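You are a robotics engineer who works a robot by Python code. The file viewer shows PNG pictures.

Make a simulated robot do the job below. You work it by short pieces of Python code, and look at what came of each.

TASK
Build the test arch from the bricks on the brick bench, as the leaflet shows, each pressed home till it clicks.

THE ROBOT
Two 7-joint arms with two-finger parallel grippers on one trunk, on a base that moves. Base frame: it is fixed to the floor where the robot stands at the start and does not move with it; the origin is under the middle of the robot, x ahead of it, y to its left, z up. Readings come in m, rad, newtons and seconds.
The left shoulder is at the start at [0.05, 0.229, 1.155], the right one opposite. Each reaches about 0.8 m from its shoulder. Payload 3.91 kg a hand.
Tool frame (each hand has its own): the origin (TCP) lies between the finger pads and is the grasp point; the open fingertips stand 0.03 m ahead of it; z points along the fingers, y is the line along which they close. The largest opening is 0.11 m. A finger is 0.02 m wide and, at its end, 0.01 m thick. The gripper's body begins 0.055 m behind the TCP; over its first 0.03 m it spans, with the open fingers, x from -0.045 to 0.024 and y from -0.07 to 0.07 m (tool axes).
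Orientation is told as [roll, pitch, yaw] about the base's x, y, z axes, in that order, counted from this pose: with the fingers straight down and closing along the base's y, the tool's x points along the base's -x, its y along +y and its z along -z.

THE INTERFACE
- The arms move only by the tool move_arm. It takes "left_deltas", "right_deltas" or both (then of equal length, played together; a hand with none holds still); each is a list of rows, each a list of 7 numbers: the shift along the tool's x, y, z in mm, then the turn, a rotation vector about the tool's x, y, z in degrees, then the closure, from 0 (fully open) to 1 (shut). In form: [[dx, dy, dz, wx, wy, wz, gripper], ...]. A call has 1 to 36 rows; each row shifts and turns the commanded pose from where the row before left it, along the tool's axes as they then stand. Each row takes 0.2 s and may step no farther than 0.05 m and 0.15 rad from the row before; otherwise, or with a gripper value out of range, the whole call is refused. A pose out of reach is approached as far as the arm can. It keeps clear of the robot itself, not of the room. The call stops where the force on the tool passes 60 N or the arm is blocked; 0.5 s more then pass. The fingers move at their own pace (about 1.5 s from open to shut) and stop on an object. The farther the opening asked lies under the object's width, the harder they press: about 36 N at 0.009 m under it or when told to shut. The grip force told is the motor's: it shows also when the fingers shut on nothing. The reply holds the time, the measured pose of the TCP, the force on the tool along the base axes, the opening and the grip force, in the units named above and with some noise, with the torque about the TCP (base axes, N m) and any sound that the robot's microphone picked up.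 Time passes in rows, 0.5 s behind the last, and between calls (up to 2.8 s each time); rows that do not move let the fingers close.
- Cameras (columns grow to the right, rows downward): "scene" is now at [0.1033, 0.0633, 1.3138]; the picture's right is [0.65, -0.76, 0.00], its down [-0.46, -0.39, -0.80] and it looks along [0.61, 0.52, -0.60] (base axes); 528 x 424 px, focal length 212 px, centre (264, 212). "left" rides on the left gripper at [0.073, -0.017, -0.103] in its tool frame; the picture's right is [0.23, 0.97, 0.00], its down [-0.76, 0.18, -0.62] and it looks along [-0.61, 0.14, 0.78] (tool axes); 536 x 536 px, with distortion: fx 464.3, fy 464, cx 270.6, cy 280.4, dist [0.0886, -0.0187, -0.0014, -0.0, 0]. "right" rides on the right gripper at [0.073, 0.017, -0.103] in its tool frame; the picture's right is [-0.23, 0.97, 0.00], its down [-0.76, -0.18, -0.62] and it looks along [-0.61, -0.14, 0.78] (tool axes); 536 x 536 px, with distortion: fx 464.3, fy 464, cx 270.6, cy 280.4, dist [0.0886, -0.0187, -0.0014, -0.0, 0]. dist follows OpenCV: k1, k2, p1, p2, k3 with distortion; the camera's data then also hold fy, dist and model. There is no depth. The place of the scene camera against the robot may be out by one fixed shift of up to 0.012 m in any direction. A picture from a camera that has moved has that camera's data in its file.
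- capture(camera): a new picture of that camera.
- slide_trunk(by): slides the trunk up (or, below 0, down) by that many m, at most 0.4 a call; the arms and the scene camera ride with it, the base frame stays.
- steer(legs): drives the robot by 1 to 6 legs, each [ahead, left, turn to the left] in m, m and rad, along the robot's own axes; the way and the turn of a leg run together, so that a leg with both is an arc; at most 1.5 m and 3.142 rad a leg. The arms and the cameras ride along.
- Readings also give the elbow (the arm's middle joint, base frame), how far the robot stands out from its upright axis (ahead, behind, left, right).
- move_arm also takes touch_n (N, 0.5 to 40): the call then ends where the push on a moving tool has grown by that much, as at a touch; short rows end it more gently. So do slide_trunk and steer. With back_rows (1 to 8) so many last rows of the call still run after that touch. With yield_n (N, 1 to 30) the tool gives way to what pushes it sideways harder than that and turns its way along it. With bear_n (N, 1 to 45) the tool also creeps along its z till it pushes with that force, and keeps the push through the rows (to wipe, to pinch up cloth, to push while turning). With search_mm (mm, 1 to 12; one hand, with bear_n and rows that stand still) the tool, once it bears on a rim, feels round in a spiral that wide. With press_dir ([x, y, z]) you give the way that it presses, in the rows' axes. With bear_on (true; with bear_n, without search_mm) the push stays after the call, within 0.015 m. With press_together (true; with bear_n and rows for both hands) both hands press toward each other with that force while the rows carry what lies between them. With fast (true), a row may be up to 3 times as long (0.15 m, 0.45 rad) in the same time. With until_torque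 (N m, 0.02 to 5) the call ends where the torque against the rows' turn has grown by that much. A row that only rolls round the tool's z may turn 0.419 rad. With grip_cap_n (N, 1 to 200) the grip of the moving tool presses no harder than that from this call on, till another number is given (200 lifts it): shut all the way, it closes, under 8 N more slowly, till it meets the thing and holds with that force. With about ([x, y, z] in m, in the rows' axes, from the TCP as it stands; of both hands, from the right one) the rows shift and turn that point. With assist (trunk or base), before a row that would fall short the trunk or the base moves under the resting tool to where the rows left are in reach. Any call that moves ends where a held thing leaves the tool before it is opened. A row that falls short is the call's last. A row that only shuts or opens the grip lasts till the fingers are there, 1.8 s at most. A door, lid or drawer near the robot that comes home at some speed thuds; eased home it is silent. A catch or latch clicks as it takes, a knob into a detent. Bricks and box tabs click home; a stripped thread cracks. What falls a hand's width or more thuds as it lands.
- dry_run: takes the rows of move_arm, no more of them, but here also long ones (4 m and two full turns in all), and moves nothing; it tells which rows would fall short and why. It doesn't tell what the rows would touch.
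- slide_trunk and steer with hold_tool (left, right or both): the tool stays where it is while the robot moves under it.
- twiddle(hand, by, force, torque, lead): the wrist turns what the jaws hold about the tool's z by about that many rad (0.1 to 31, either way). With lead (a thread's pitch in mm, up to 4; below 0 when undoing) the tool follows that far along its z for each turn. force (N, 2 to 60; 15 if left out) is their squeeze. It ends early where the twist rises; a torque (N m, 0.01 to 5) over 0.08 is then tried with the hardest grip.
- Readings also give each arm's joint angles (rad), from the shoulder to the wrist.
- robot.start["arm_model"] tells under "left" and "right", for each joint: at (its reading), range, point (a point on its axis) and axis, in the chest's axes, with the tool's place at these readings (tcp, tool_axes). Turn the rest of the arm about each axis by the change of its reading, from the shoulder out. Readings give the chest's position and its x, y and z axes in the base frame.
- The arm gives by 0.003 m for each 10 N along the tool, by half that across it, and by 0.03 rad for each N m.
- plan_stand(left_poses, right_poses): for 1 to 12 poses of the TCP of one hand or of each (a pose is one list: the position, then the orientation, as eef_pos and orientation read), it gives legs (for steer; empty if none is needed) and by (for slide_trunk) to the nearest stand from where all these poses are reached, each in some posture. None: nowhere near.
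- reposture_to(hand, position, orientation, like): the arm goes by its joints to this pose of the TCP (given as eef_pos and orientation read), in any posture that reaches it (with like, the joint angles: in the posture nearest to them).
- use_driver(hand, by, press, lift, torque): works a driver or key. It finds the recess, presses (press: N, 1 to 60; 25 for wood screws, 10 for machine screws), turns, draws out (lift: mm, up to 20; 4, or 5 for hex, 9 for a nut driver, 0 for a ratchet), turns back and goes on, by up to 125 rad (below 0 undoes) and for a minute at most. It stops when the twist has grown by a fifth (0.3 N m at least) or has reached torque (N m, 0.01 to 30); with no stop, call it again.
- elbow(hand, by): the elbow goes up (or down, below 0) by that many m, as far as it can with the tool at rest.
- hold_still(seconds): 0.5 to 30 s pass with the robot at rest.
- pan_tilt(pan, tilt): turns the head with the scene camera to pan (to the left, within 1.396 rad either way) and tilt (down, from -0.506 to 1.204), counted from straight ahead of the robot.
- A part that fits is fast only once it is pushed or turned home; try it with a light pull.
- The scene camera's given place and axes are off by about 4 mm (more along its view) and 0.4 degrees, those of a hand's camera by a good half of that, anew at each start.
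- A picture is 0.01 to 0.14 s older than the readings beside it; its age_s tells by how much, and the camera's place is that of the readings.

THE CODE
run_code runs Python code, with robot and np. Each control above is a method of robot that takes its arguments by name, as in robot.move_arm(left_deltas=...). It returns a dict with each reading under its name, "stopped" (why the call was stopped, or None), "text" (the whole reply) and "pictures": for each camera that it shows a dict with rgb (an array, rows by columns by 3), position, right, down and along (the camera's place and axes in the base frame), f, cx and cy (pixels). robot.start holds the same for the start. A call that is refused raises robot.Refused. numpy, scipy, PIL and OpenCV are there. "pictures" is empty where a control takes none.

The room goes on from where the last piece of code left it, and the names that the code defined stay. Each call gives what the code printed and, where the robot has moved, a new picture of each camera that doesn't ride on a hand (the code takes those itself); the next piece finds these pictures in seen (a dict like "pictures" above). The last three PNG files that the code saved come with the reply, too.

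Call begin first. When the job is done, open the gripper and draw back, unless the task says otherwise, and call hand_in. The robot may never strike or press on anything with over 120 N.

Request:
begin()

```text
The code runs in /workdir/runs/start0.
clock: 0.0
left_eef_pos: [0.2947, 0.4579, 1.1002]
left_orientation: [0.001, -0.003, 0.001]
left_contact_force: [-0.5, -0.2, -0.7]
left_torque: [-0.02, 0.02, -0.03]
left_gripper_width: 0.1099
left_gripper_force: 0.0
left_joint angles: [0.628, 1.937, -0.389, 2.009, 1.953, -1.679, 0.281]
left_elbow: [0.0013, 0.5183, 1.2531]
right_eef_pos: [0.3515, 0.0116, 1.0701]
right_orientation: [0.001, -0.001, 0.0]
right_contact_force: [0.7, -0.2, -0.5]
right_torque: [0.0, 0.03, -0.01]
right_gripper_width: 0.11
right_gripper_force: 0.1
right_joint angles: [1.749, 0.25, -1.41, 1.848, -1.347, 1.716, -1.513]
right_elbow: [0.3486, -0.285, 1.2121]
trunk travel left (down, up): [-0.375, 0.128]
robot x, y, heading: [0.0004, -0.0002, 0.002]
stands out: [0.413, 0.295, 0.587, 0.34]
chest position: [-0.0004, 0.0008, 1.1542]
chest axes: [[1.0, 0.0, 0.0], [0.0, 1.0, 0.0], [0.0, 0.0, 1.0]]
head pan, tilt: [0.707, 0.649]
at 0 s; pictures: scene
```

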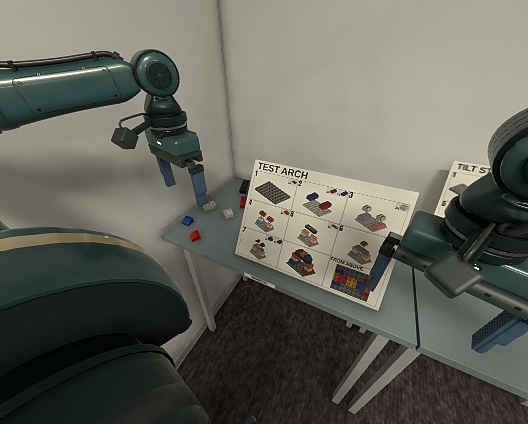

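```python
from PIL import Image
import cv2, json
print(robot.start.keys())
print(robot.start['arm_model'])
def save(p,name,scale=1):
    im=Image.fromarray(p['rgb'])
    if scale!=1: im=im.resize((int(im.width*scale),int(im.height*scale)),Image.LANCZOS)
    im.save(name)
for c in ['scene','left','right']:
    r=robot.capture(camera=c)
    p=r['pictures'][c]
    print({k:v for k,v in p.items() if k!='rgb'})
    save(p,c+'.png',2)
print(r['text'])
```

```text
dict_keys(['stopped', 'text', 'clock', 'left_eef_pos', 'left_orientation', 'left_contact_force', 'left_torque', 'left_gripper_width', 'left_gripper_force', 'left_joint angles', 'left_elbow', 'right_eef_pos', 'right_orientation', 'right_contact_force', 'right_torque', 'right_gripper_width', 'right_gripper_force', 'right_joint angles', 'right_elbow', 'trunk travel left (down, up)', 'robot x, y, heading', 'stands out', 'chest position', 'chest axes', 'head pan, tilt', 'pictures', 'arm_model'])
{'left': {'at': [0.62814, 1.93679, -0.38991, 2.00957, 1.9525, -1.67866, 0.28047], 'range': [[-1.15192, 2.96706], [-0.40143, 2.56563], [-2.56563, 2.56563], [0.03491, 2.51327], [-2.86234, 2.86234], [-2.00713, 2.00713], [-3.00197, 3.00197]], 'point': [[0.05, 0.1646, 0.0], [0.05, 0.229, 0.0], [0.0304, 0.3158, 0.0269], [0.0039, 0.5212, 0.0949], [0.1, 0.513, 0.1128], [0.295, 0.4572, 0.135], [0.2951, 0.4572, 0.08]], 'axis': [[0.0, -1.0, 0.0], [0.8091, 0.0, 0.5876], [0.2103, -0.9338, -0.2896], [0.2, 0.331, -0.9222], [-0.9557, 0.2735, -0.1091], [-0.2751, -0.9614, -0.0008], [-0.0016, -0.0004, 1.0]], 'slides': [False, False, False, False, False, False, False], 'tcp': [0.2953, 0.4573, -0.055], 'tool_axes': [[-1.0, -0.0018, -0.0016], [-0.0018, 1.0, 0.0004], [0.0016, 0.0004, -1.0]]}, 'right': {'at': [1.74847, 0.24941, -1.41058, 1.84761, -1.34722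, 1.71636, -1.51233], 'range': [[-1.15192, 2.96706], [-0.40143, 2.56563], [-2.56563, 2.56563], [0.03491, 2.51327], [-2.86234, 2.86234], [-2.00713, 2.00713], [-3.00197, 3.00197]], 'point': [[0.05, -0.1646, 0.0], [0.05, -0.229, 0.0], [0.1387, -0.252, 0.0159], [0.3499, -0.2864, 0.0571], [0.3639, -0.1911, 0.0755], [0.3523, 0.0104, 0.1052], [0.3523, 0.0104, 0.0502]], 'axis': [[0.0, -1.0, 0.0], [0.1767, 0.0, -0.9843], [0.9538, -0.2468, 0.1713], [-0.2132, -0.1546, 0.9647], [-0.0571, 0.9877, 0.1457], [-0.9983, -0.0577, -0.0002], [0.0001, 0.0007, -1.0]], 'slides': [False, False, False, False, False, False, False], 'tcp': [0.3523, 0.0105, -0.0848], 'tool_axes': [[-1.0, 0.0007, -0.0001], [0.0007, 1.0, 0.0007], [0.0001, 0.0007, -1.0]]}}
{'position': array([0.1033, 0.0633, 1.3138]), 'right': array([ 0.65  , -0.7599,  0.    ]), 'down': array([-0.4595, -0.393 , -0.7965]), 'along': array([ 0.6053,  0.5177, -0.6046]), 'f': 212.1, 'cx': 264.0, 'cy': 212.0, 'age_s': 0.044}
{'position': array([0.2218, 0.4407, 1.2033]), 'right': array([-0.2305,  0.973 ,  0.002 ]), 'down': array([0.7593, 0.1786, 0.6257]), 'along': array([ 0.6085,  0.1457, -0.78  ]), 'f': 464.3, 'cx': 270.6, 'cy': 280.4, 'fy': 464.0, 'dist': array([ 0.0886, -0.0187, -0.0014, -0.    ,  0.    ]), 'model': 'radial', 'age_s': 0.034}
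{'position': array([0.278 , 0.0269, 1.1738]), 'right': array([ 2.281e-01,  9.736e-01, -2.000e-04]), 'down': array([ 0.762 , -0.1783,  0.6226]), 'along': array([ 0.6061, -0.1422, -0.7826]), 'f': 464.3, 'cx': 270.6, 'cy': 280.4, 'fy': 464.0, 'dist': array([ 0.0886, -0.0187, -0.0014, -0.    ,  0.    ]), 'model': 'radial', 'age_s': 0.052}
taken
at 0 s; pictures: scene.png, left.png, right.png
```

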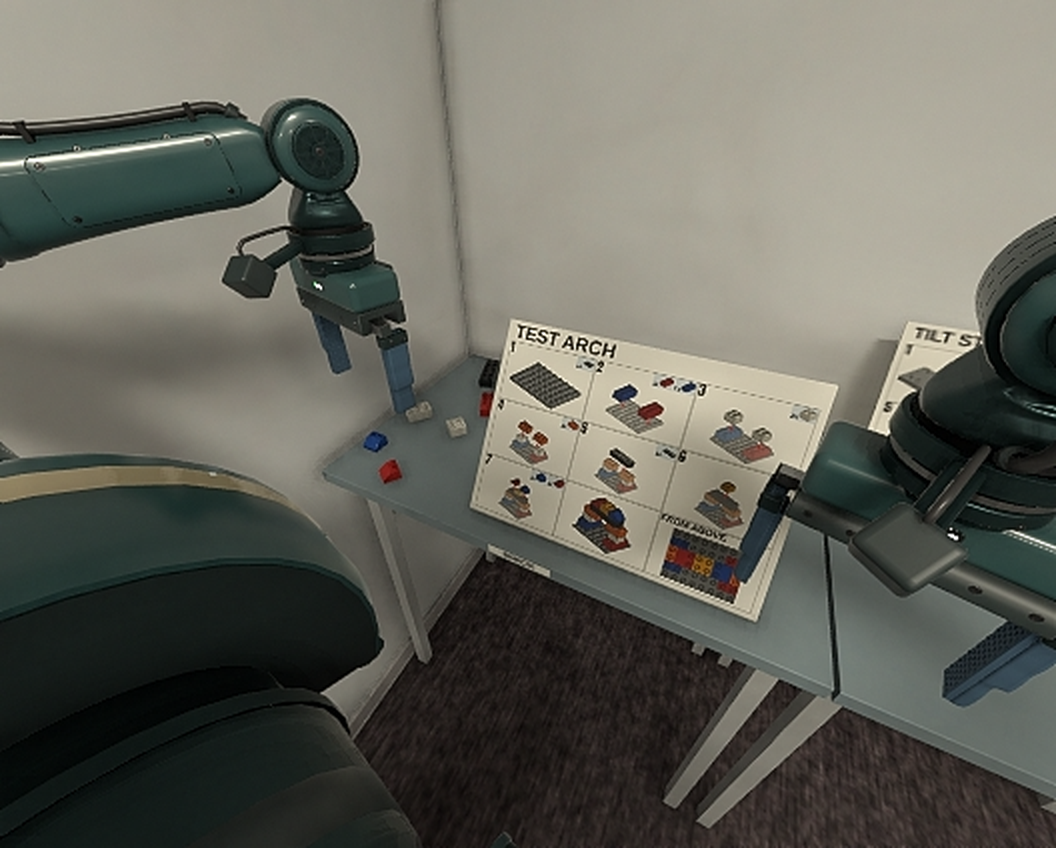

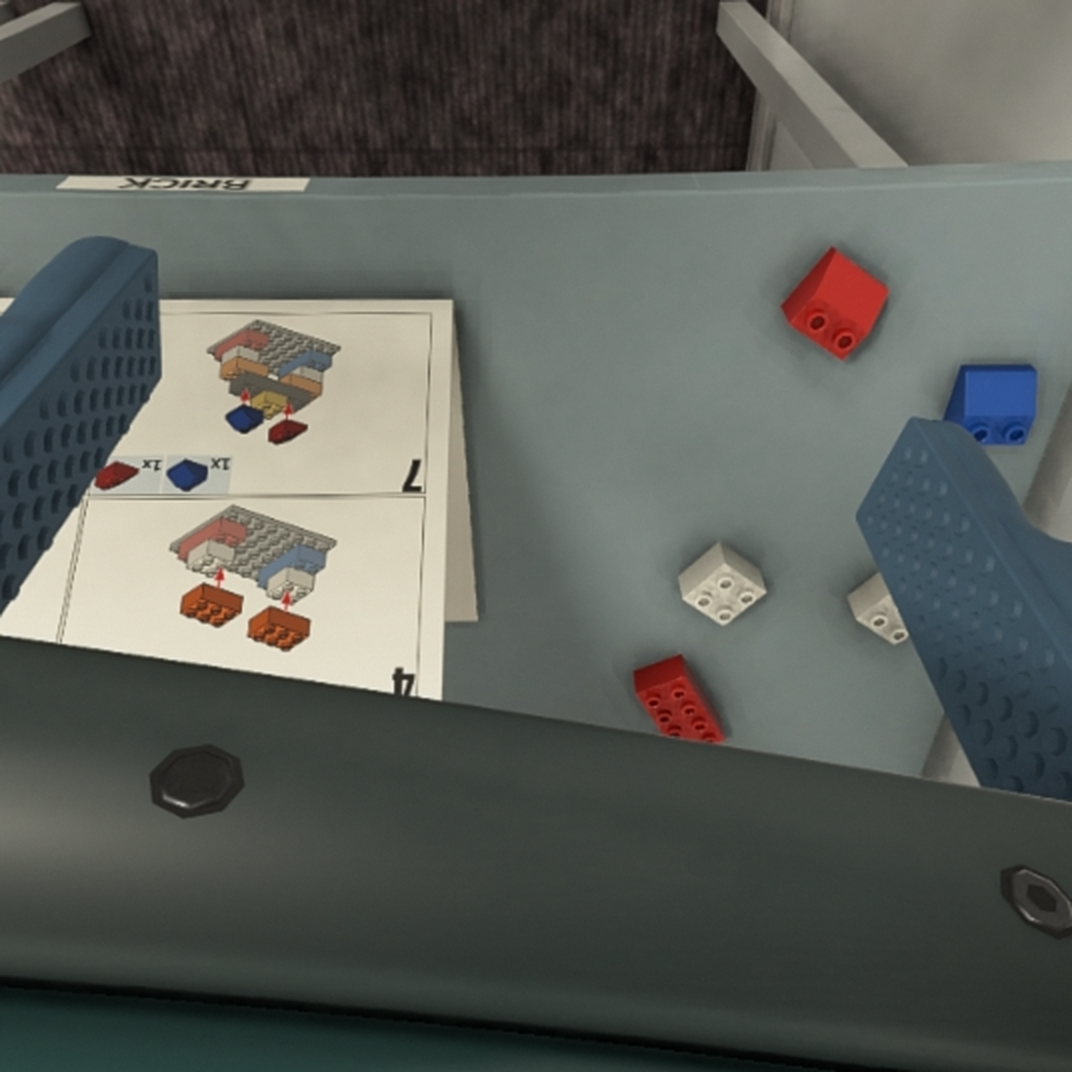

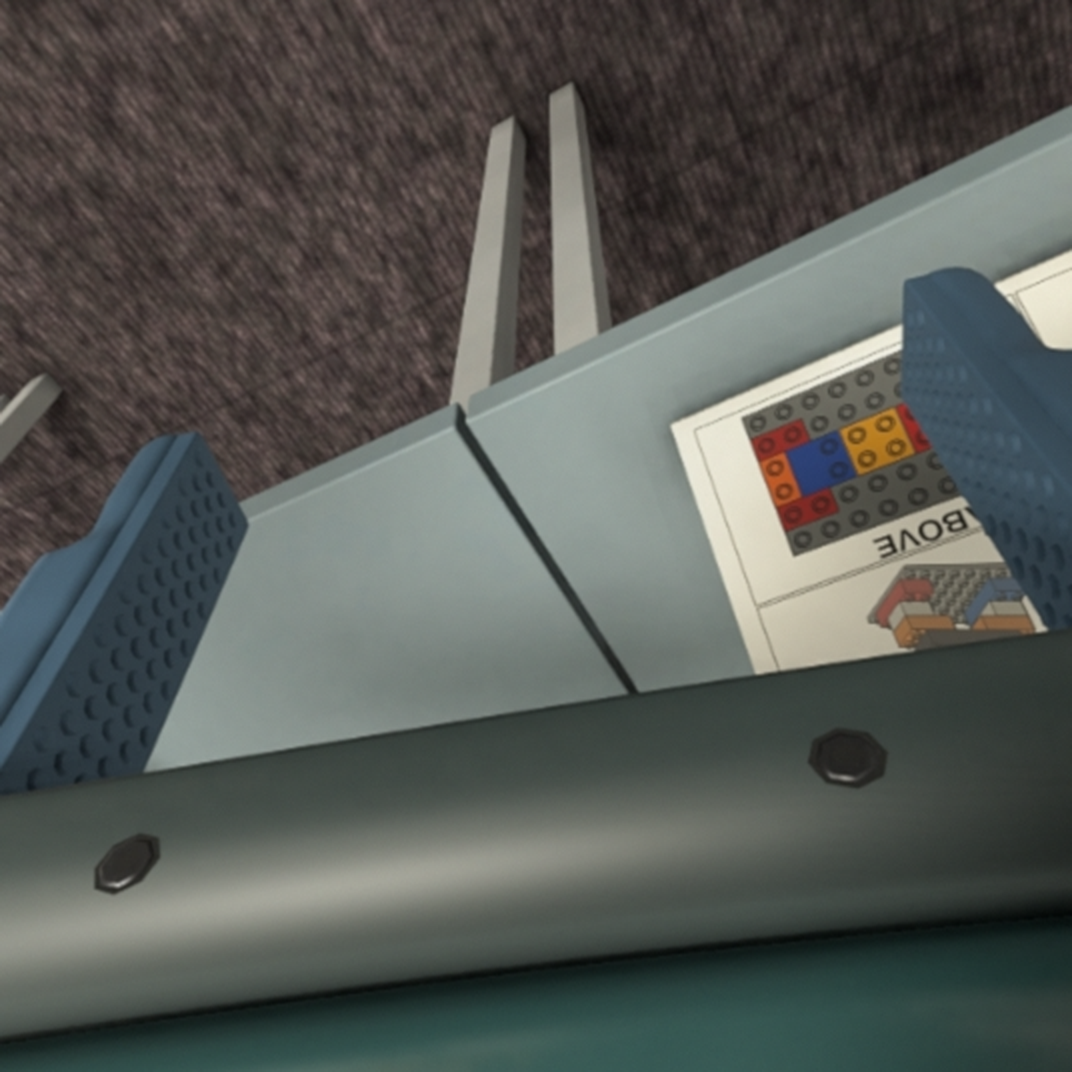

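```python
ims=[]
for pan,tilt in [(0.0,0.6),(-0.8,0.6),(1.35,0.6)]:
    r=robot.pan_tilt(pan=pan,tilt=tilt)
    p=robot.capture(camera='scene')['pictures']['scene']
    save(p,f'pan{len(ims)}.png',2); ims.append(p)
print(r['text'])
```

```text
clock: 5.4
left_eef_pos: [0.2947, 0.4579, 1.1002]
left_orientation: [0.001, -0.003, 0.001]
left_contact_force: [0.3, 0.1, -0.4]
left_torque: [0.0, 0.02, 0.0]
left_gripper_width: 0.1099
left_gripper_force: 0.1
left_joint angles: [0.628, 1.937, -0.389, 2.009, 1.953, -1.679, 0.281]
left_elbow: [0.0013, 0.5183, 1.2531]
right_eef_pos: [0.3515, 0.0116, 1.0701]
right_orientation: [0.001, -0.001, 0.0]
right_contact_force: [0.1, 0.3, 0.6]
right_torque: [-0.04, 0.01, -0.02]
right_gripper_width: 0.11
right_gripper_force: 0.1
right_joint angles: [1.749, 0.25, -1.41, 1.848, -1.347, 1.716, -1.513]
right_elbow: [0.3486, -0.285, 1.2121]
trunk travel left (down, up): [-0.375, 0.128]
robot x, y, heading: [0.0004, -0.0002, 0.002]
stands out: [0.413, 0.295, 0.587, 0.34]
chest position: [-0.0004, 0.0008, 1.1542]
chest axes: [[1.0, 0.0, 0.0], [0.0, 1.0, 0.0], [0.0, 0.0, 1.0]]
head pan, tilt: [1.347, 0.599]
at 5 s; pictures: scene, pan0.png, pan1.png, pan2.png
```

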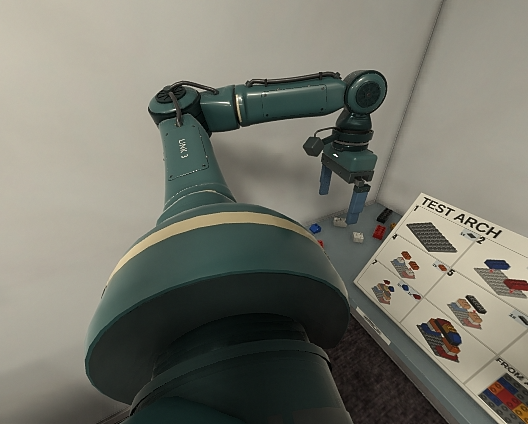

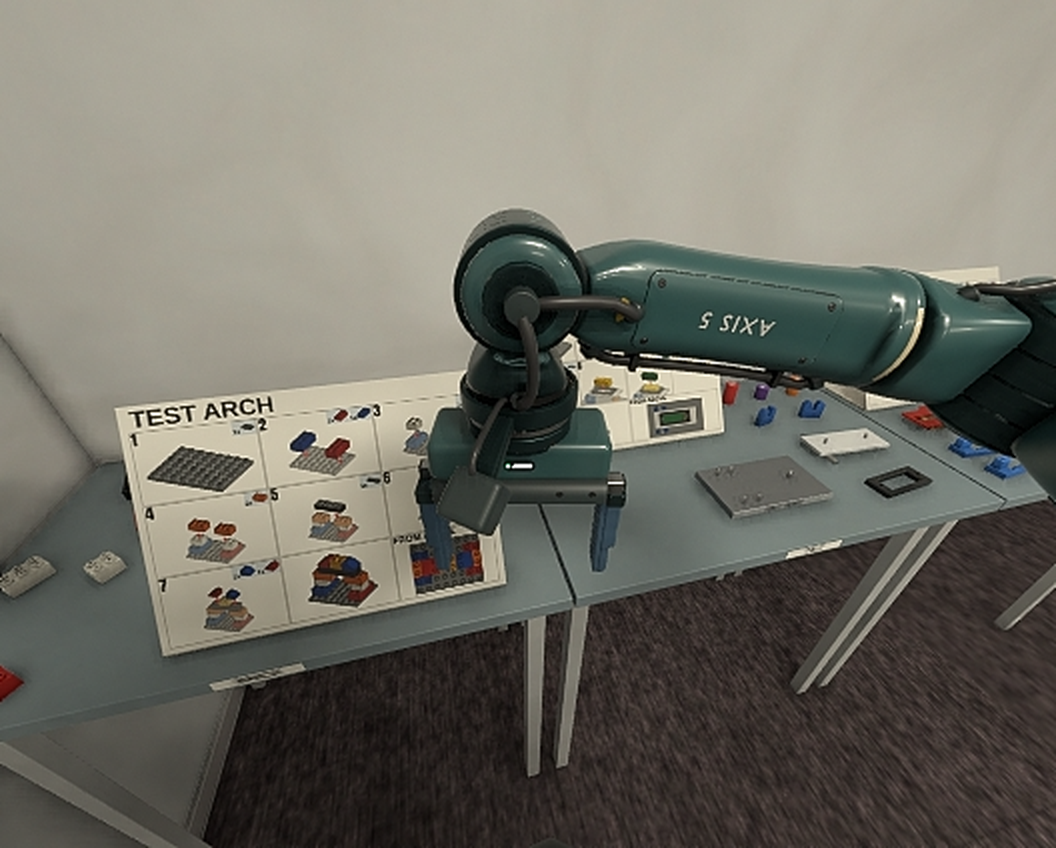

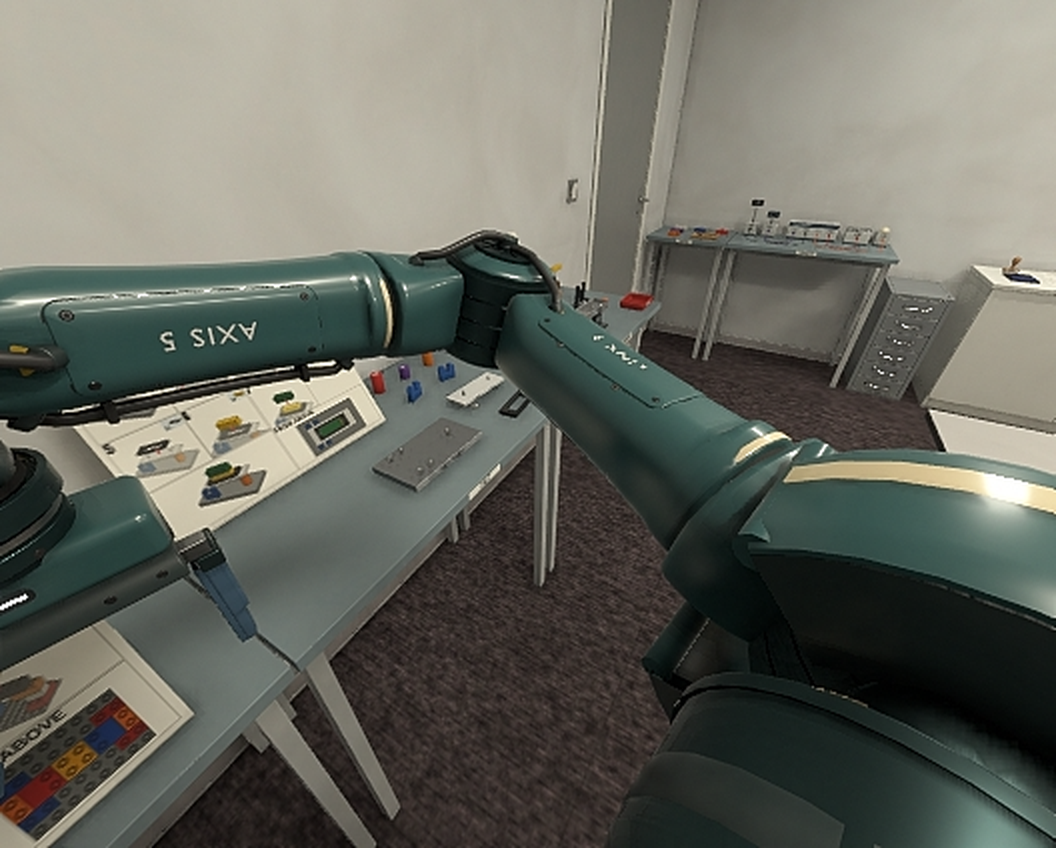

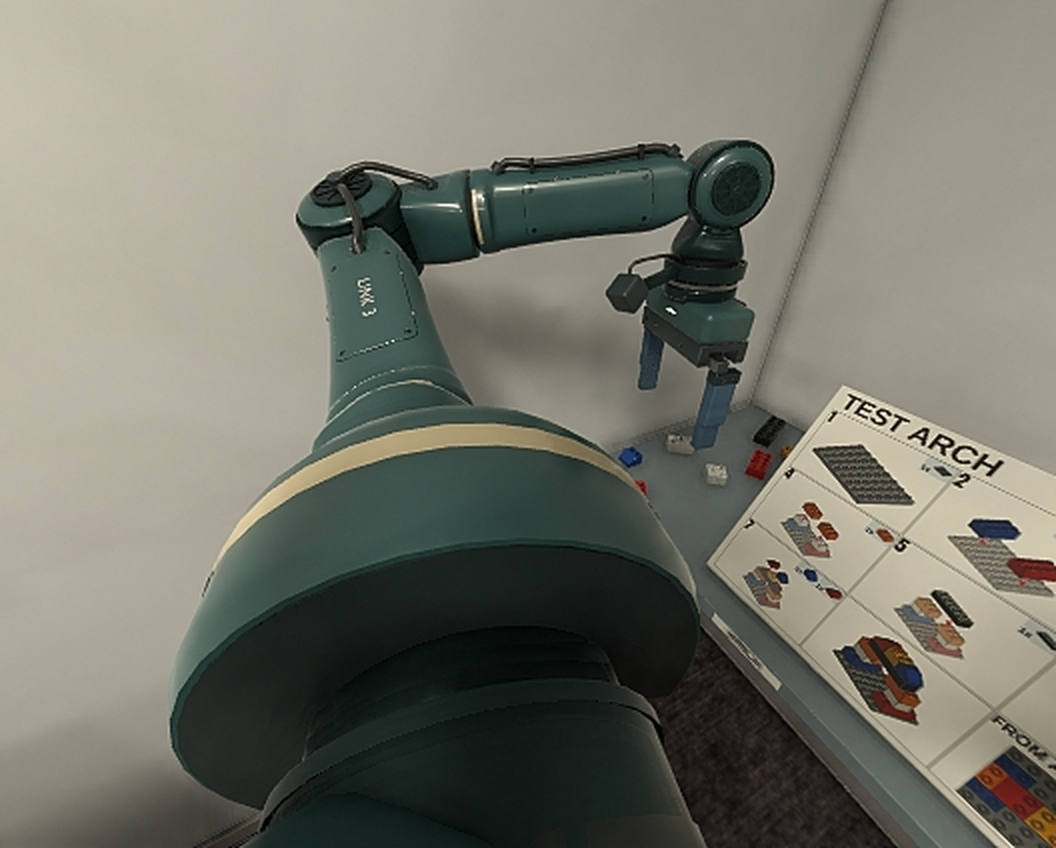

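```python
from scipy.spatial.transform import Rotation as Rot
R0=np.diag([-1.,1,-1])
def ori2R(o): return Rot.from_euler('xyz',o).as_matrix()@R0
def R2ori(R): return Rot.from_matrix(R@R0.T).as_euler('xyz')
def Kd(p):
    K=np.array([[p['f'],0,p['cx']],[0,p.get('fy',p['f']),p['cy']],[0,0,1.]])
    return K,np.array(p.get('dist',np.zeros(5)),float)
def camR(p):
    M=np.array([p['right'],p['down'],p['along']],float).T
    U,S,Vt=np.linalg.svd(M); return U@Vt
def ray(p,uv):
    K,d=Kd(p)
    x=cv2.undistortPoints(np.array(uv,float).reshape(-1,1,2),K,d).reshape(-1,2)
    v=np.c_[x,np.ones(len(x))]@camR(p).T
    v/=np.linalg.norm(v,axis=1)[:,None]
    return v[0] if np.ndim(uv)==1 else v
def onz(p,uv,z):
    v=ray(p,uv); o=np.array(p['position'])
    t=(z-o[2])/v[...,2]
    return o+v*t[...,None] if v.ndim>1 else o+v*t
def proj(p,X):
    K,d=Kd(p); X=np.array(X,float)
    Xc=(X.reshape(-1,3)-p['position'])@camR(p)
    uv=cv2.projectPoints(Xc,np.zeros(3),np.zeros(3),K,d)[0].reshape(-1,2)
    return uv[0] if X.ndim==1 else uv
def tri(obs):
    A=np.zeros((3,3));b=np.zeros(3)
    for p,uv in obs:
        v=ray(p,uv);M=np.eye(3)-np.outer(v,v);A+=M;b+=M@p['position']
    X=np.linalg.solve(A,b)
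    return X,[np.round(proj(p,X)-uv,1) for p,uv in obs]
def cap(c): return robot.capture(camera=c)['pictures'][c]
np.set_printoptions(precision=4,suppress=True,linewidth=160)
S0=robot.start['pictures']['scene']; L0=cap('left'); Rr0=cap('right')
h=lambda *a: np.array(a)/2
print('leaf BL',tri([(S0,h(471,507)),(L0,h(453,299)),(ims[0],h(163,656)),(ims[2],h(707,566))]))
print('leaf BR',tri([(S0,h(756,622)),(Rr0,h(671,424)),(ims[0],h(508,584))]))
print('red',tri([(S0,h(390,471)),(L0,h(835,305))]))
print('white',tri([(S0,h(456,427)),(L0,h(722,585))]))
print('bench corner R',tri([(S0,h(833,696)),(Rr0,h(466,423)),(ims[0],h(573,599))]))
```

```text
leaf BL (array([0.4007, 0.4402, 0.7881]), [array([ 0. , -0.5]), array([-2. , -3.3]), array([ 4.3, -0.6]), array([-1.8, -2.8])])
leaf BR (array([0.5027, 0.0292, 0.7905]), [array([-1.9, -2.2]), array([-7.6, -4.1]), array([-0.2, -1.1])])
red (array([0.3686, 0.6196, 0.7795]), [array([ 0.2, -0.1]), array([ 0.5, -0.8])])
white (array([0.5375, 0.6267, 0.7824]), [array([ 0.7, -0.9]), array([ 1. , -3.9])])
bench corner R (array([ 0.5048, -0.0716,  0.746 ]), [array([-3.2, -4.3]), array([-4.6, -3.8]), array([ 1.5, -0.1])])
at 5 s; pictures: none, as the robot has not moved
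```

```python
zb=0.76
for n,p,uv in [('left edge',L0,(922,775)),('left edge',L0,(1030,515)),('left edge',L0,(1065,425)),('front',L0,(1060,180)),('front',L0,(400,194)),('FL corner',S0,(323,472)),('BL corner',S0,(471,355)),('BL corner',ims[2],(752,403)),('BL corner',ims[0],(97,466)),('back',S0,(880,410)),('FR',S0,(833,696)),('FR',Rr0,(466,423)),('R edge',Rr0,(635,690)),('leaf back foot',L0,(478,620))]:
    print(n,onz(p,h(*uv),zb))
print('wall floor',onz(L0,h(750,100),0),onz(S0,h(480,560),0),onz(S0,h(350,720),0),onz(ims[0],h(240,690),0),onz(ims[0],h(200,840),0))
print('TL',tri([(S0,h(511,319)),(ims[0],h(115,406)),(ims[2],h(843,385))]))
# leaflet's left edge lies in a vertical plane through BL
def onplane(p,uv,P0,n):
    v=ray(p,uv);o=np.array(p['position']);return o+v*((P0-o)@n)/(v@n)
a=np.radians(14); ex=np.array([np.cos(a),np.sin(a),0]); ey=np.array([-np.sin(a),np.cos(a),0])
print(onplane(S0,h(511,319),np.array([0.4007,0.4402,0.78]),ey), onplane(S0,h(838,385),np.array([0.5027,0.029,0.78]),ey))
```

```text
left edge [0.7006 0.8431 0.76  ]
left edge [0.4703 0.7903 0.76  ]
left edge [0.4129 0.7751 0.76  ]
front [0.3014 0.6996 0.76  ]
front [0.3724 0.4106 0.76  ]
FL corner [0.294  0.7333 0.76  ]
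BL corner [0.7942 0.8604 0.76  ]
BL corner [0.804  0.8612 0.76  ]
BL corner [0.7954 0.8796 0.76  ]
back [ 1.2139 -0.0324  0.76  ]
FR [ 0.4896 -0.0761  0.76  ]
FR [ 0.5027 -0.0651  0.76  ]
R edge [ 0.7149 -0.014   0.76  ]
leaf back foot [0.6246 0.4951 0.76  ]
wall floor [0.4334 0.7438 0.    ] [0.6906 0.7931 0.    ] [0.1168 0.7    0.    ] [0.7049 0.8278 0.    ] [0.3911 0.7423 0.    ]
TL (array([0.52  , 0.4499, 1.0713]), [array([ 0.4, -0.7]), array([0.3, 1.6]), array([ 0.1, -0.6])])
[0.5472 0.4767 1.0528] [0.6374 0.0626 1.061 ]
at 5 s; pictures: none, as the robot has not moved
```

```python
BO=np.array([0.295,0.738,0.]); BA=np.radians(14)
def Rz(a): return Rot.from_euler('z',a).as_matrix()
def b2w(u,v,z): return BO+Rz(BA)@np.array([u,v,z])
def w2b(X): return (np.array(X)-BO)@Rz(BA)
ST={'last':None}
GR={'left':0.,'right':0.}
def rd():
    r=robot.capture(camera='scene'); return r
print(rd().keys())
def upd(r):
    ST['last']=r; return r
def pose(hand,r=None):
    r=r or ST['last']; return np.array(r[hand+'_eef_pos']),ori2R(r[hand+'_orientation'])
def rows_to(p0,Ra,p1,Rb,g,step=0.03,ang=0.1,nmin=1):
    rv=Rot.from_matrix(Ra.T@Rb).as_rotvec()
    n=max(nmin,int(np.ceil(np.linalg.norm(p1-p0)/step)),int(np.ceil(np.linalg.norm(rv)/ang)))
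    rows=[];R=Ra.copy();dR=Rot.from_rotvec(rv/n).as_matrix()
    for i in range(n):
        d=R.T@((p1-p0)/n)
        rows.append([*(d*1000),*np.degrees(rv/n),g]); R=R@dR
    return [[float(x) for x in r] for r in rows]
def brief(hand,r=None):
    r=r or ST['last']
    o=np.array(r[hand+'_orientation'])
    print(hand,'bench',w2b(r[hand+'_eef_pos']),'ori',np.round(np.degrees(o-[0,0,BA]),1),'F',r[hand+'_contact_force'],'T',r[hand+'_torque'],'w',r[hand+'_gripper_width'],'gf',r[hand+'_gripper_force'],'elb',np.round(w2b(r[hand+'_elbow']),3),'q',r[hand+'_joint angles'],'STOP:',r['stopped'],{k:v for k,v in r.items() if 'sound' in k or 'heard' in k})
def TR(roll=0,pitch=0,yaw=0):
    # tool rotation in bench frame: yaw about vertical, then pitch/roll in that heading
    return Rz(BA)@ori2R(np.radians([roll,pitch,yaw]))
r=upd(robot.pan_tilt(pan=0.7,tilt=0.65))
r=upd(robot.slide_trunk(by=0.12))
brief('left');brief('right')
p0,Ra=pose('left')
rows=rows_to(p0,Ra,b2w(0.08,-0.25,1.2),TR(0,5,0),0)
d=robot.dry_run(left_deltas=rows);print(d)
```

```text
dict_keys(['stopped', 'text', 'taken', 'pictures'])
left bench [-0.0683 -0.2729  1.2192] ori [  0.1  -0.2 -13.9] F [-0.5, -0.8, -0.9] T [0.0, -0.01, 0.0] w 0.1099 gf 0.1 elb [-0.334 -0.14   1.371] q [0.627, 1.941, -0.387, 2.009, 1.955, -1.677, 0.279] STOP: None {}
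right bench [-0.1208 -0.7197  1.1904] ori [  0.1  -0.1 -14.1] F [-0.8, -0.6, -0.5] T [0.03, 0.01, 0.01] w 0.11 gf 0.1 elb [-0.196 -1.007  1.331] q [1.751, 0.25, -1.412, 1.848, -1.344, 1.716, -1.511] STOP: None {}
{'stopped': None, 'text': 'every row is in reach', 'every row is in reach': '', 'pictures': {}}
at 9 s; pictures: scene
```

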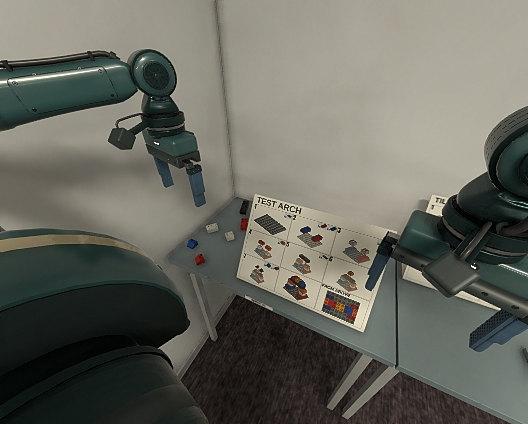

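```python
def go(hand,uvz,R,g=None,step=0.03,ang=0.1,world=False,quiet=False,**kw):
    if g is None: g=GR[hand]
    GR[hand]=g
    p0,Ra=pose(hand)
    rows=rows_to(p0,Ra,np.array(uvz) if world else b2w(*uvz),R,g,step,ang)
    for i in range(0,len(rows),36):
        r=upd(robot.move_arm(**{hand+'_deltas':rows[i:i+36]},**kw))
        if r['stopped']: break
    if not quiet or r['stopped']: brief(hand)
    return r
def savef(p,name,scale=2):
    im=Image.fromarray(p['rgb']).rotate(180)
    im.resize((int(im.width*scale),int(im.height*scale)),Image.LANCZOS).save(name)
r=go('left',(0.12,-0.28,1.2),TR(0,5,0))
print(r['text']); print(r['pictures'].keys())
L1=cap('left'); savef(L1,'L1.png')
```

```text
left bench [ 0.1203 -0.28    1.2003] ori [ 0.  5. -0.] F [0.0, -0.6, -0.8] T [-0.02, 0.0, -0.02] w 0.1099 gf 0.0 elb [-0.16  -0.242  1.416] q [-0.717, 2.264, 0.428, 1.157, 2.217, -1.522, 0.175] STOP: None {}
clock: 10.9
left_eef_pos: [0.4795, 0.4954, 1.2003]
left_orientation: [0.0, 0.087, 0.244]
left_contact_force: [0.0, -0.6, -0.8]
left_torque: [-0.02, 0.0, -0.02]
left_gripper_width: 0.1099
left_gripper_force: 0.0
left_joint angles: [-0.717, 2.264, 0.428, 1.157, 2.217, -1.522, 0.175]
left_elbow: [0.198, 0.4646, 1.4165]
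right_eef_pos: [0.3518, 0.0104, 1.1896]
right_orientation: [0.001, -0.001, 0.0]
right_contact_force: [-0.6, 0.3, 0.1]
right_torque: [0.01, -0.01, 0.0]
right_gripper_width: 0.11
right_gripper_force: 0.0
right_joint angles: [1.751, 0.25, -1.412, 1.848, -1.346, 1.714, -1.513]
right_elbow: [0.3515, -0.2867, 1.3338]
left joints allow a turn about the tool's z of: [3.142, -2.967]
trunk travel left (down, up): [-0.495, 0.008]
robot x, y, heading: [0.0004, -0.0002, 0.002]
stands out: [0.534, 0.295, 0.566, 0.34]
chest position: [-0.0016, 0.0017, 1.2753]
chest axes: [[1.0, 0.0, 0.0004], [0.0, 1.0, 0.0], [-0.0004, 0.0, 1.0]]
head pan, tilt: [0.7, 0.648]
dict_keys([])
at 11 s; pictures: scene, L1.png
```

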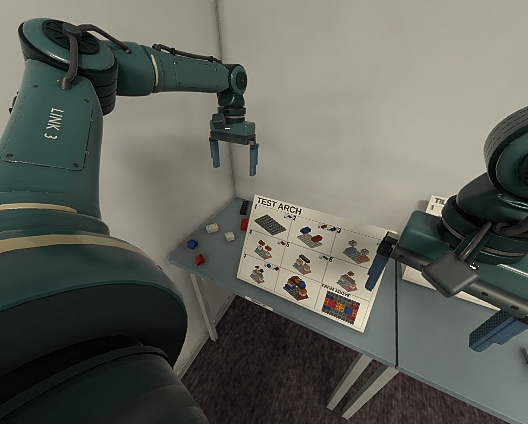

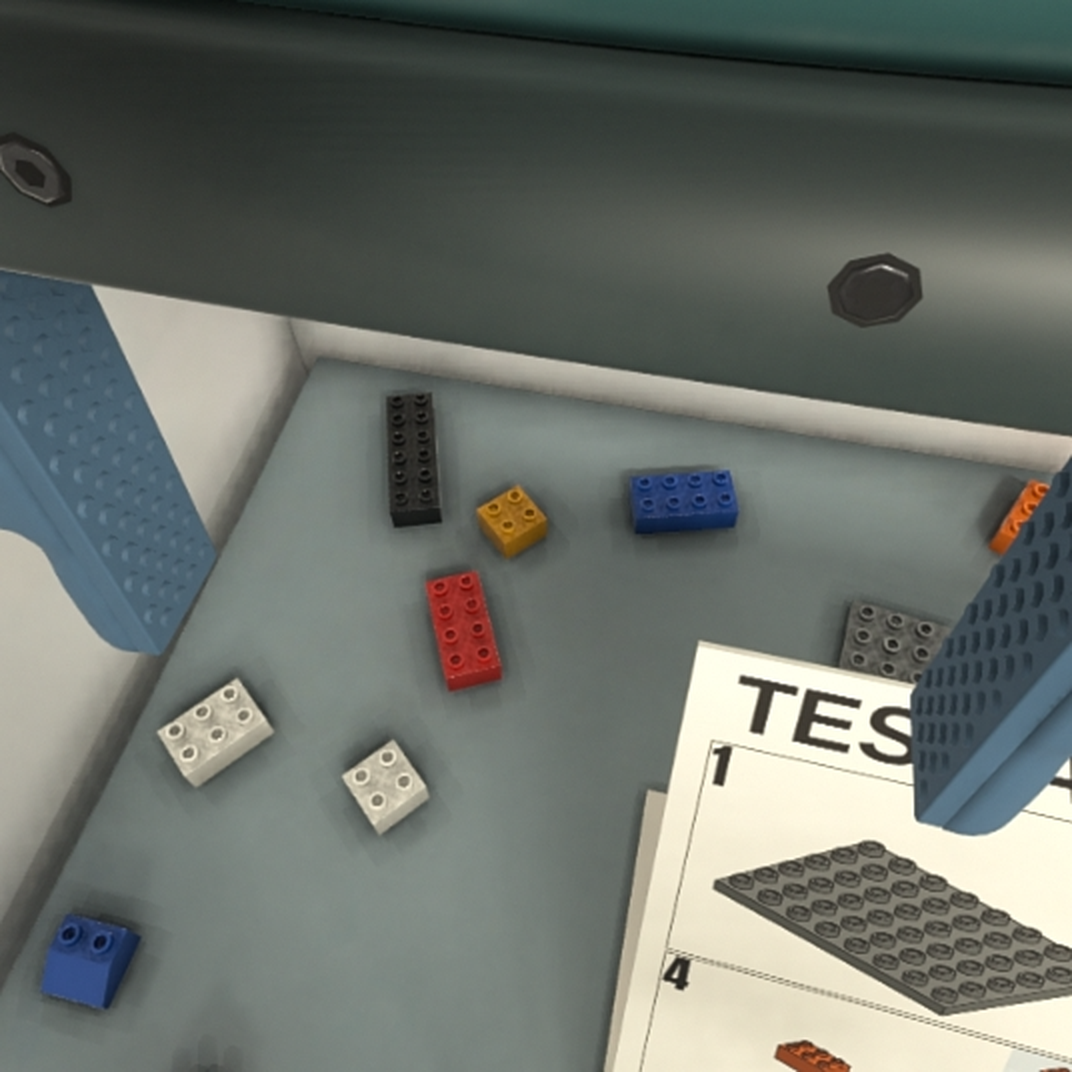

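```python
p0,Ra=pose('left')
print(robot.dry_run(left_deltas=rows_to(p0,Ra,b2w(0.26,-0.5,1.2),TR(0,15,0),0))['text'])
r=go('left',(0.24,-0.5,1.2),TR(0,15,0))
L2=cap('left'); savef(L2,'L2.png')
```

```text
left hand would fall short: row 5, 6, 7, 8, 9 (row 5: joint 1, 2 at its end (1 is at the shoulder); short by 0.024 m and 0.017 rad; no clear posture reaches the last pose from here; it does with the base 0.2 m ahead and 0.0 to the left; with assist the robot looks for a place from which the rows are in reach)
left bench [ 0.1822 -0.3966  1.2   ] ori [-0.1 10.4 -0.1] F [0.0, 0.2, 0.5] T [-0.02, -0.02, -0.02] w 0.1099 gf 0.0 elb [-0.078 -0.346  1.372] q [-1.148, 2.576, 0.869, 0.665, 2.189, -1.759, 0.223] STOP: None {}
at 12 s; pictures: scene, L2.png
```

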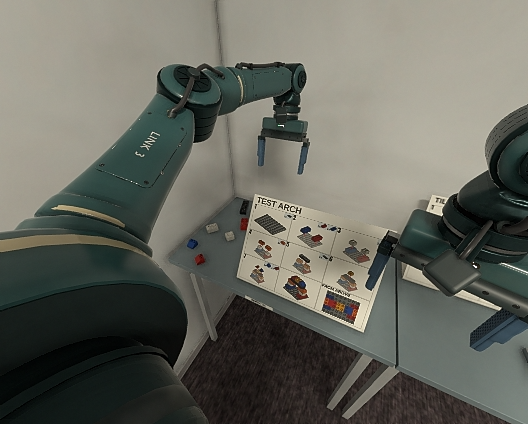

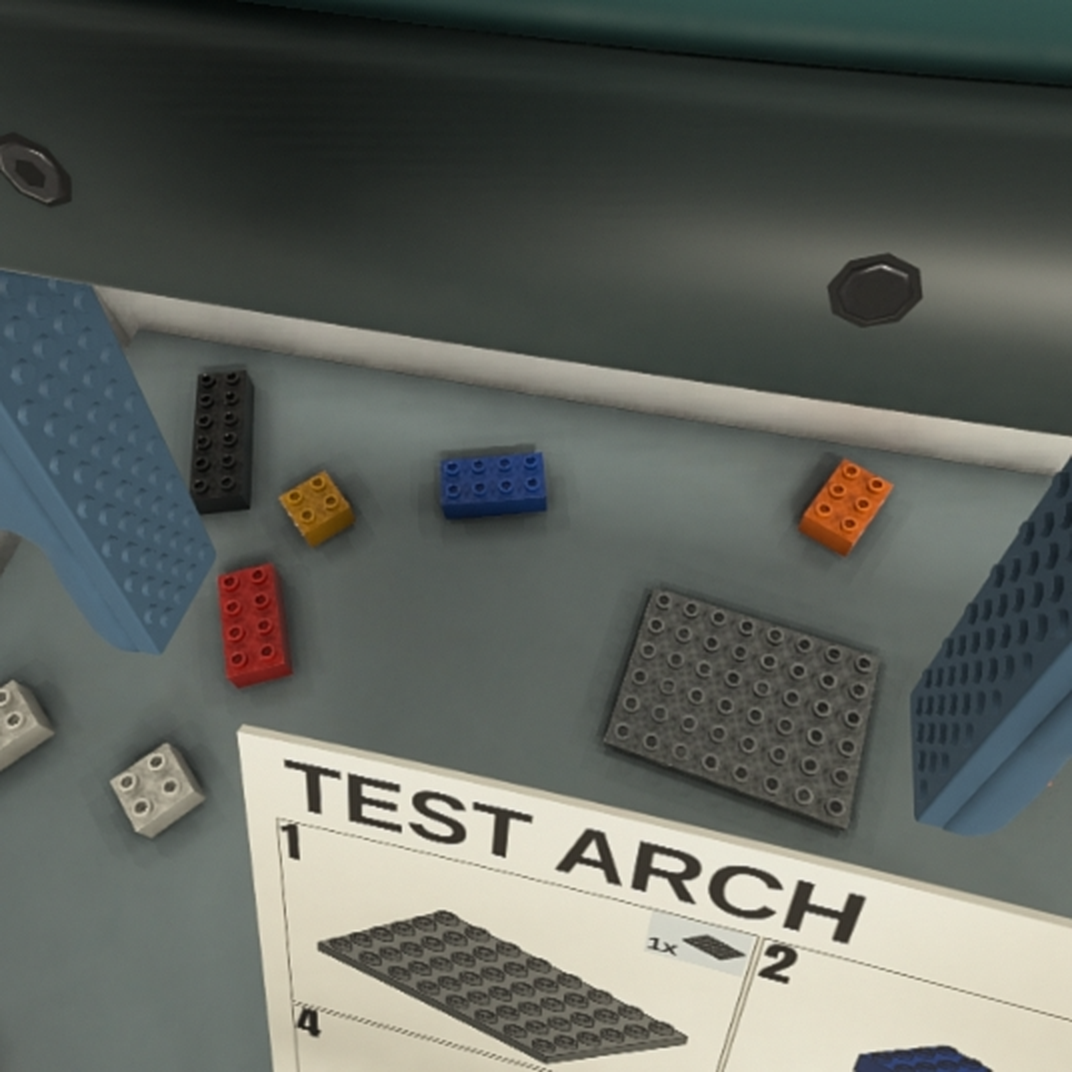

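```python
def f2(x,y): return np.array([535.5-(x+0.5)/2+0.0,535.5-(y+0.5)/2+0.0])  # pixel in flipped 2x picture -> raw pixel
def T(name,*obs):
    X,e=tri([(p,f2(*uv)) for p,uv in obs]); print(name,w2b(X),e); return X
T('leaf TL',(L1,(698,643)),(L2,(238,729)))
T('plate stud',(L1,(866,613)),(L2,(663,600)))
T('blue stud',(L1,(645,482)),(L2,(452,466)))
T('blue stud2',(L1,(721,478)),(L2,(531,461)))
T('white stud',(L1,(388,757)),(L2,(156,761)))
T('red stud',(L1,(456,659)),(L2,(238,659)))
T('black stud',(L1,(423,399)),(L2,(233,377)))
for n,uv in [('pl TL',(651,587)),('pl TR',(881,650)),('pl BR',(847,826)),('pl BL',(605,740))]:
    print(n,w2b(onz(L2,f2(*uv),0.768)))
for n,uv in [('back edge',(140,331)),('back edge',(600,405)),('back edge',(1050,474))]:
    print(n,w2b(onz(L2,f2(*uv),0.76)))
for n,uv in [('corner',(316,360)),('left edge',(170,670)),('left edge',(0,1020)),('leaf foot',(648,790))]:
    print(n,w2b(onz(L1,f2(*uv),0.76)))
for n,p,uv in [('orange',L2,(850,498)),('blue',L2,(492,476)),('yellow',L1,(512,512)),('black',L1,(412,450)),('red',L1,(462,622)),('white22',L1,(383,779)),('white23',L1,(212,724)),('bslope',L1,(85,940))]:
    print(n,w2b(onz(p,f2(*uv),0.782)))
```

```text
leaf TL [ 0.174  -0.3141  1.0706] [array([0.5, 1.2]), array([-0.4, -1.3])]
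plate stud [ 0.3451 -0.4232  0.8136] [array([0.6, 1.4]), array([-0.5, -1.5])]
blue stud [ 0.3983 -0.2838  0.8307] [array([0.4, 1.2]), array([-0.4, -1.2])]
blue stud2 [ 0.413  -0.3297  0.8284] [array([0.4, 1.1]), array([-0.4, -1.2])]
white stud [ 0.196  -0.1801  0.8285] [array([0.3, 1.2]), array([-0.3, -1.2])]
red stud [ 0.2568 -0.2001  0.828 ] [array([0.2, 0.7]), array([-0.2, -0.7])]
black stud [ 0.4343 -0.1276  0.8306] [array([0.4, 1.2]), array([-0.5, -1.3])]
pl TL [ 0.3739 -0.4143  0.768 ]
pl TR [ 0.3623 -0.5549  0.768 ]
pl BR [ 0.2557 -0.5413  0.768 ]
pl BL [ 0.2722 -0.4038  0.768 ]
back edge [0.5075 0.0006 0.76  ]
back edge [ 0.511  -0.3552  0.76  ]
back edge [ 0.5137 -0.6558  0.76  ]
corner [ 0.5089 -0.0094  0.76  ]
left edge [ 0.2395 -0.0123  0.76  ]
left edge [ 0.047  -0.0146  0.76  ]
leaf foot [ 0.2297 -0.3186  0.76  ]
orange [ 0.4558 -0.5276  0.782 ]
blue [ 0.4252 -0.298   0.782 ]
yellow [ 0.3877 -0.1992  0.782 ]
black [ 0.4239 -0.1173  0.782 ]
red [ 0.3004 -0.1881  0.782 ]
white22 [ 0.1959 -0.1706  0.782 ]
white23 [ 0.2056 -0.0627  0.782 ]
bslope [ 0.087  -0.0482  0.782 ]
at 12 s; pictures: none, as the robot has not moved
```

```python
def mount(p,hand,r=None):
    t,R=pose(hand,r); return R.T@(p['position']-t), R.T@camR(p)
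MNT={'left':mount(L2,'left')}
pr=cap('right'); MNT['right']=mount(pr,'right')
print(MNT)
def lookpose(hand,target_uvz,dist,R,pix=(268,160)):
    mt,mR=MNT[hand]
    v=np.array([(pix[0]-270.6)/464.3,(pix[1]-280.4)/464,1.]);v/=np.linalg.norm(v)
    c=b2w(*target_uvz)-dist*(R@mR@v)
    return w2b(c-R@mt)
def dry(hand,uvz,R):
    p0,Ra=pose(hand)
    t=robot.dry_run(**{hand+'_deltas':rows_to(p0,Ra,b2w(*uvz),R,GR[hand],0.04,0.13)})['text']
    return t
def sgo(hand,uvz,R,**kw):
    t=dry(hand,uvz,R)
    if 'every row is in reach' not in t:
        print('NOT MOVED:',t); raise RuntimeError('unreachable')
    return go(hand,uvz,R,**kw)
R=TR(0,-30,8)
q=lookpose('right',(0.07,-0.66,0.87),0.26,R);print(q,dry('right',q,R))
```

```text
{'left': (array([ 0.0741, -0.0171, -0.1025]), array([[ 0.2293, -0.7598, -0.6083],
       [ 0.9734,  0.1793,  0.143 ],
       [ 0.0005, -0.6249,  0.7807]])), 'right': (array([ 0.0745,  0.016 , -0.1044]), array([[-0.2286, -0.7617, -0.6062],
       [ 0.9735, -0.1774, -0.1441],
       [ 0.0022, -0.6231,  0.7821]]))}
[-0.0213 -0.6627  0.9713] every row is in reach
at 12 s; pictures: scene
```

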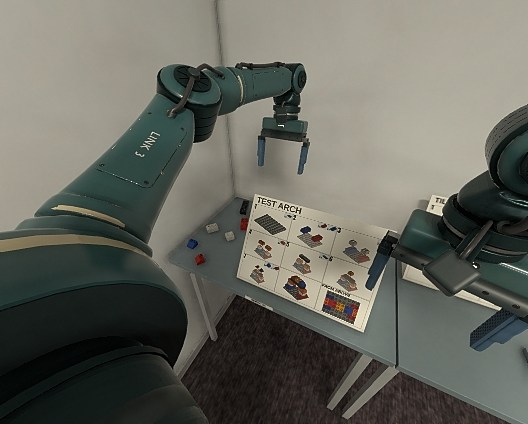

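```python
sgo('right',q,R); P=cap('right'); savef(P,'a.png'); LF=[P]
q=lookpose('right',(0.125,-0.65,0.975),0.26,R); sgo('right',q,R); P=cap('right'); savef(P,'b.png'); LF.append(P)
```

```text
right bench [-0.0223 -0.6631  0.9708] ori [  0.1 -30.    7.8] F [-0.5, -0.1, 0.3] T [0.01, -0.03, -0.04] w 0.11 gf 0.2 elb [-0.175 -0.958  1.229] q [1.435, 0.075, -1.878, 1.705, -2.3, 1.182, -1.658] STOP: None {}
right bench [ 0.0365 -0.6507  1.0792] ori [  0.1 -29.9   7.8] F [0.2, 0.3, 0.8] T [0.02, 0.01, -0.01] w 0.11 gf 0.1 elb [-0.168 -0.942  1.283] q [1.611, 0.019, -1.707, 1.527, -2.018, 1.234, -1.902] STOP: None {}
at 16 s; pictures: scene, a.png, b.png
```

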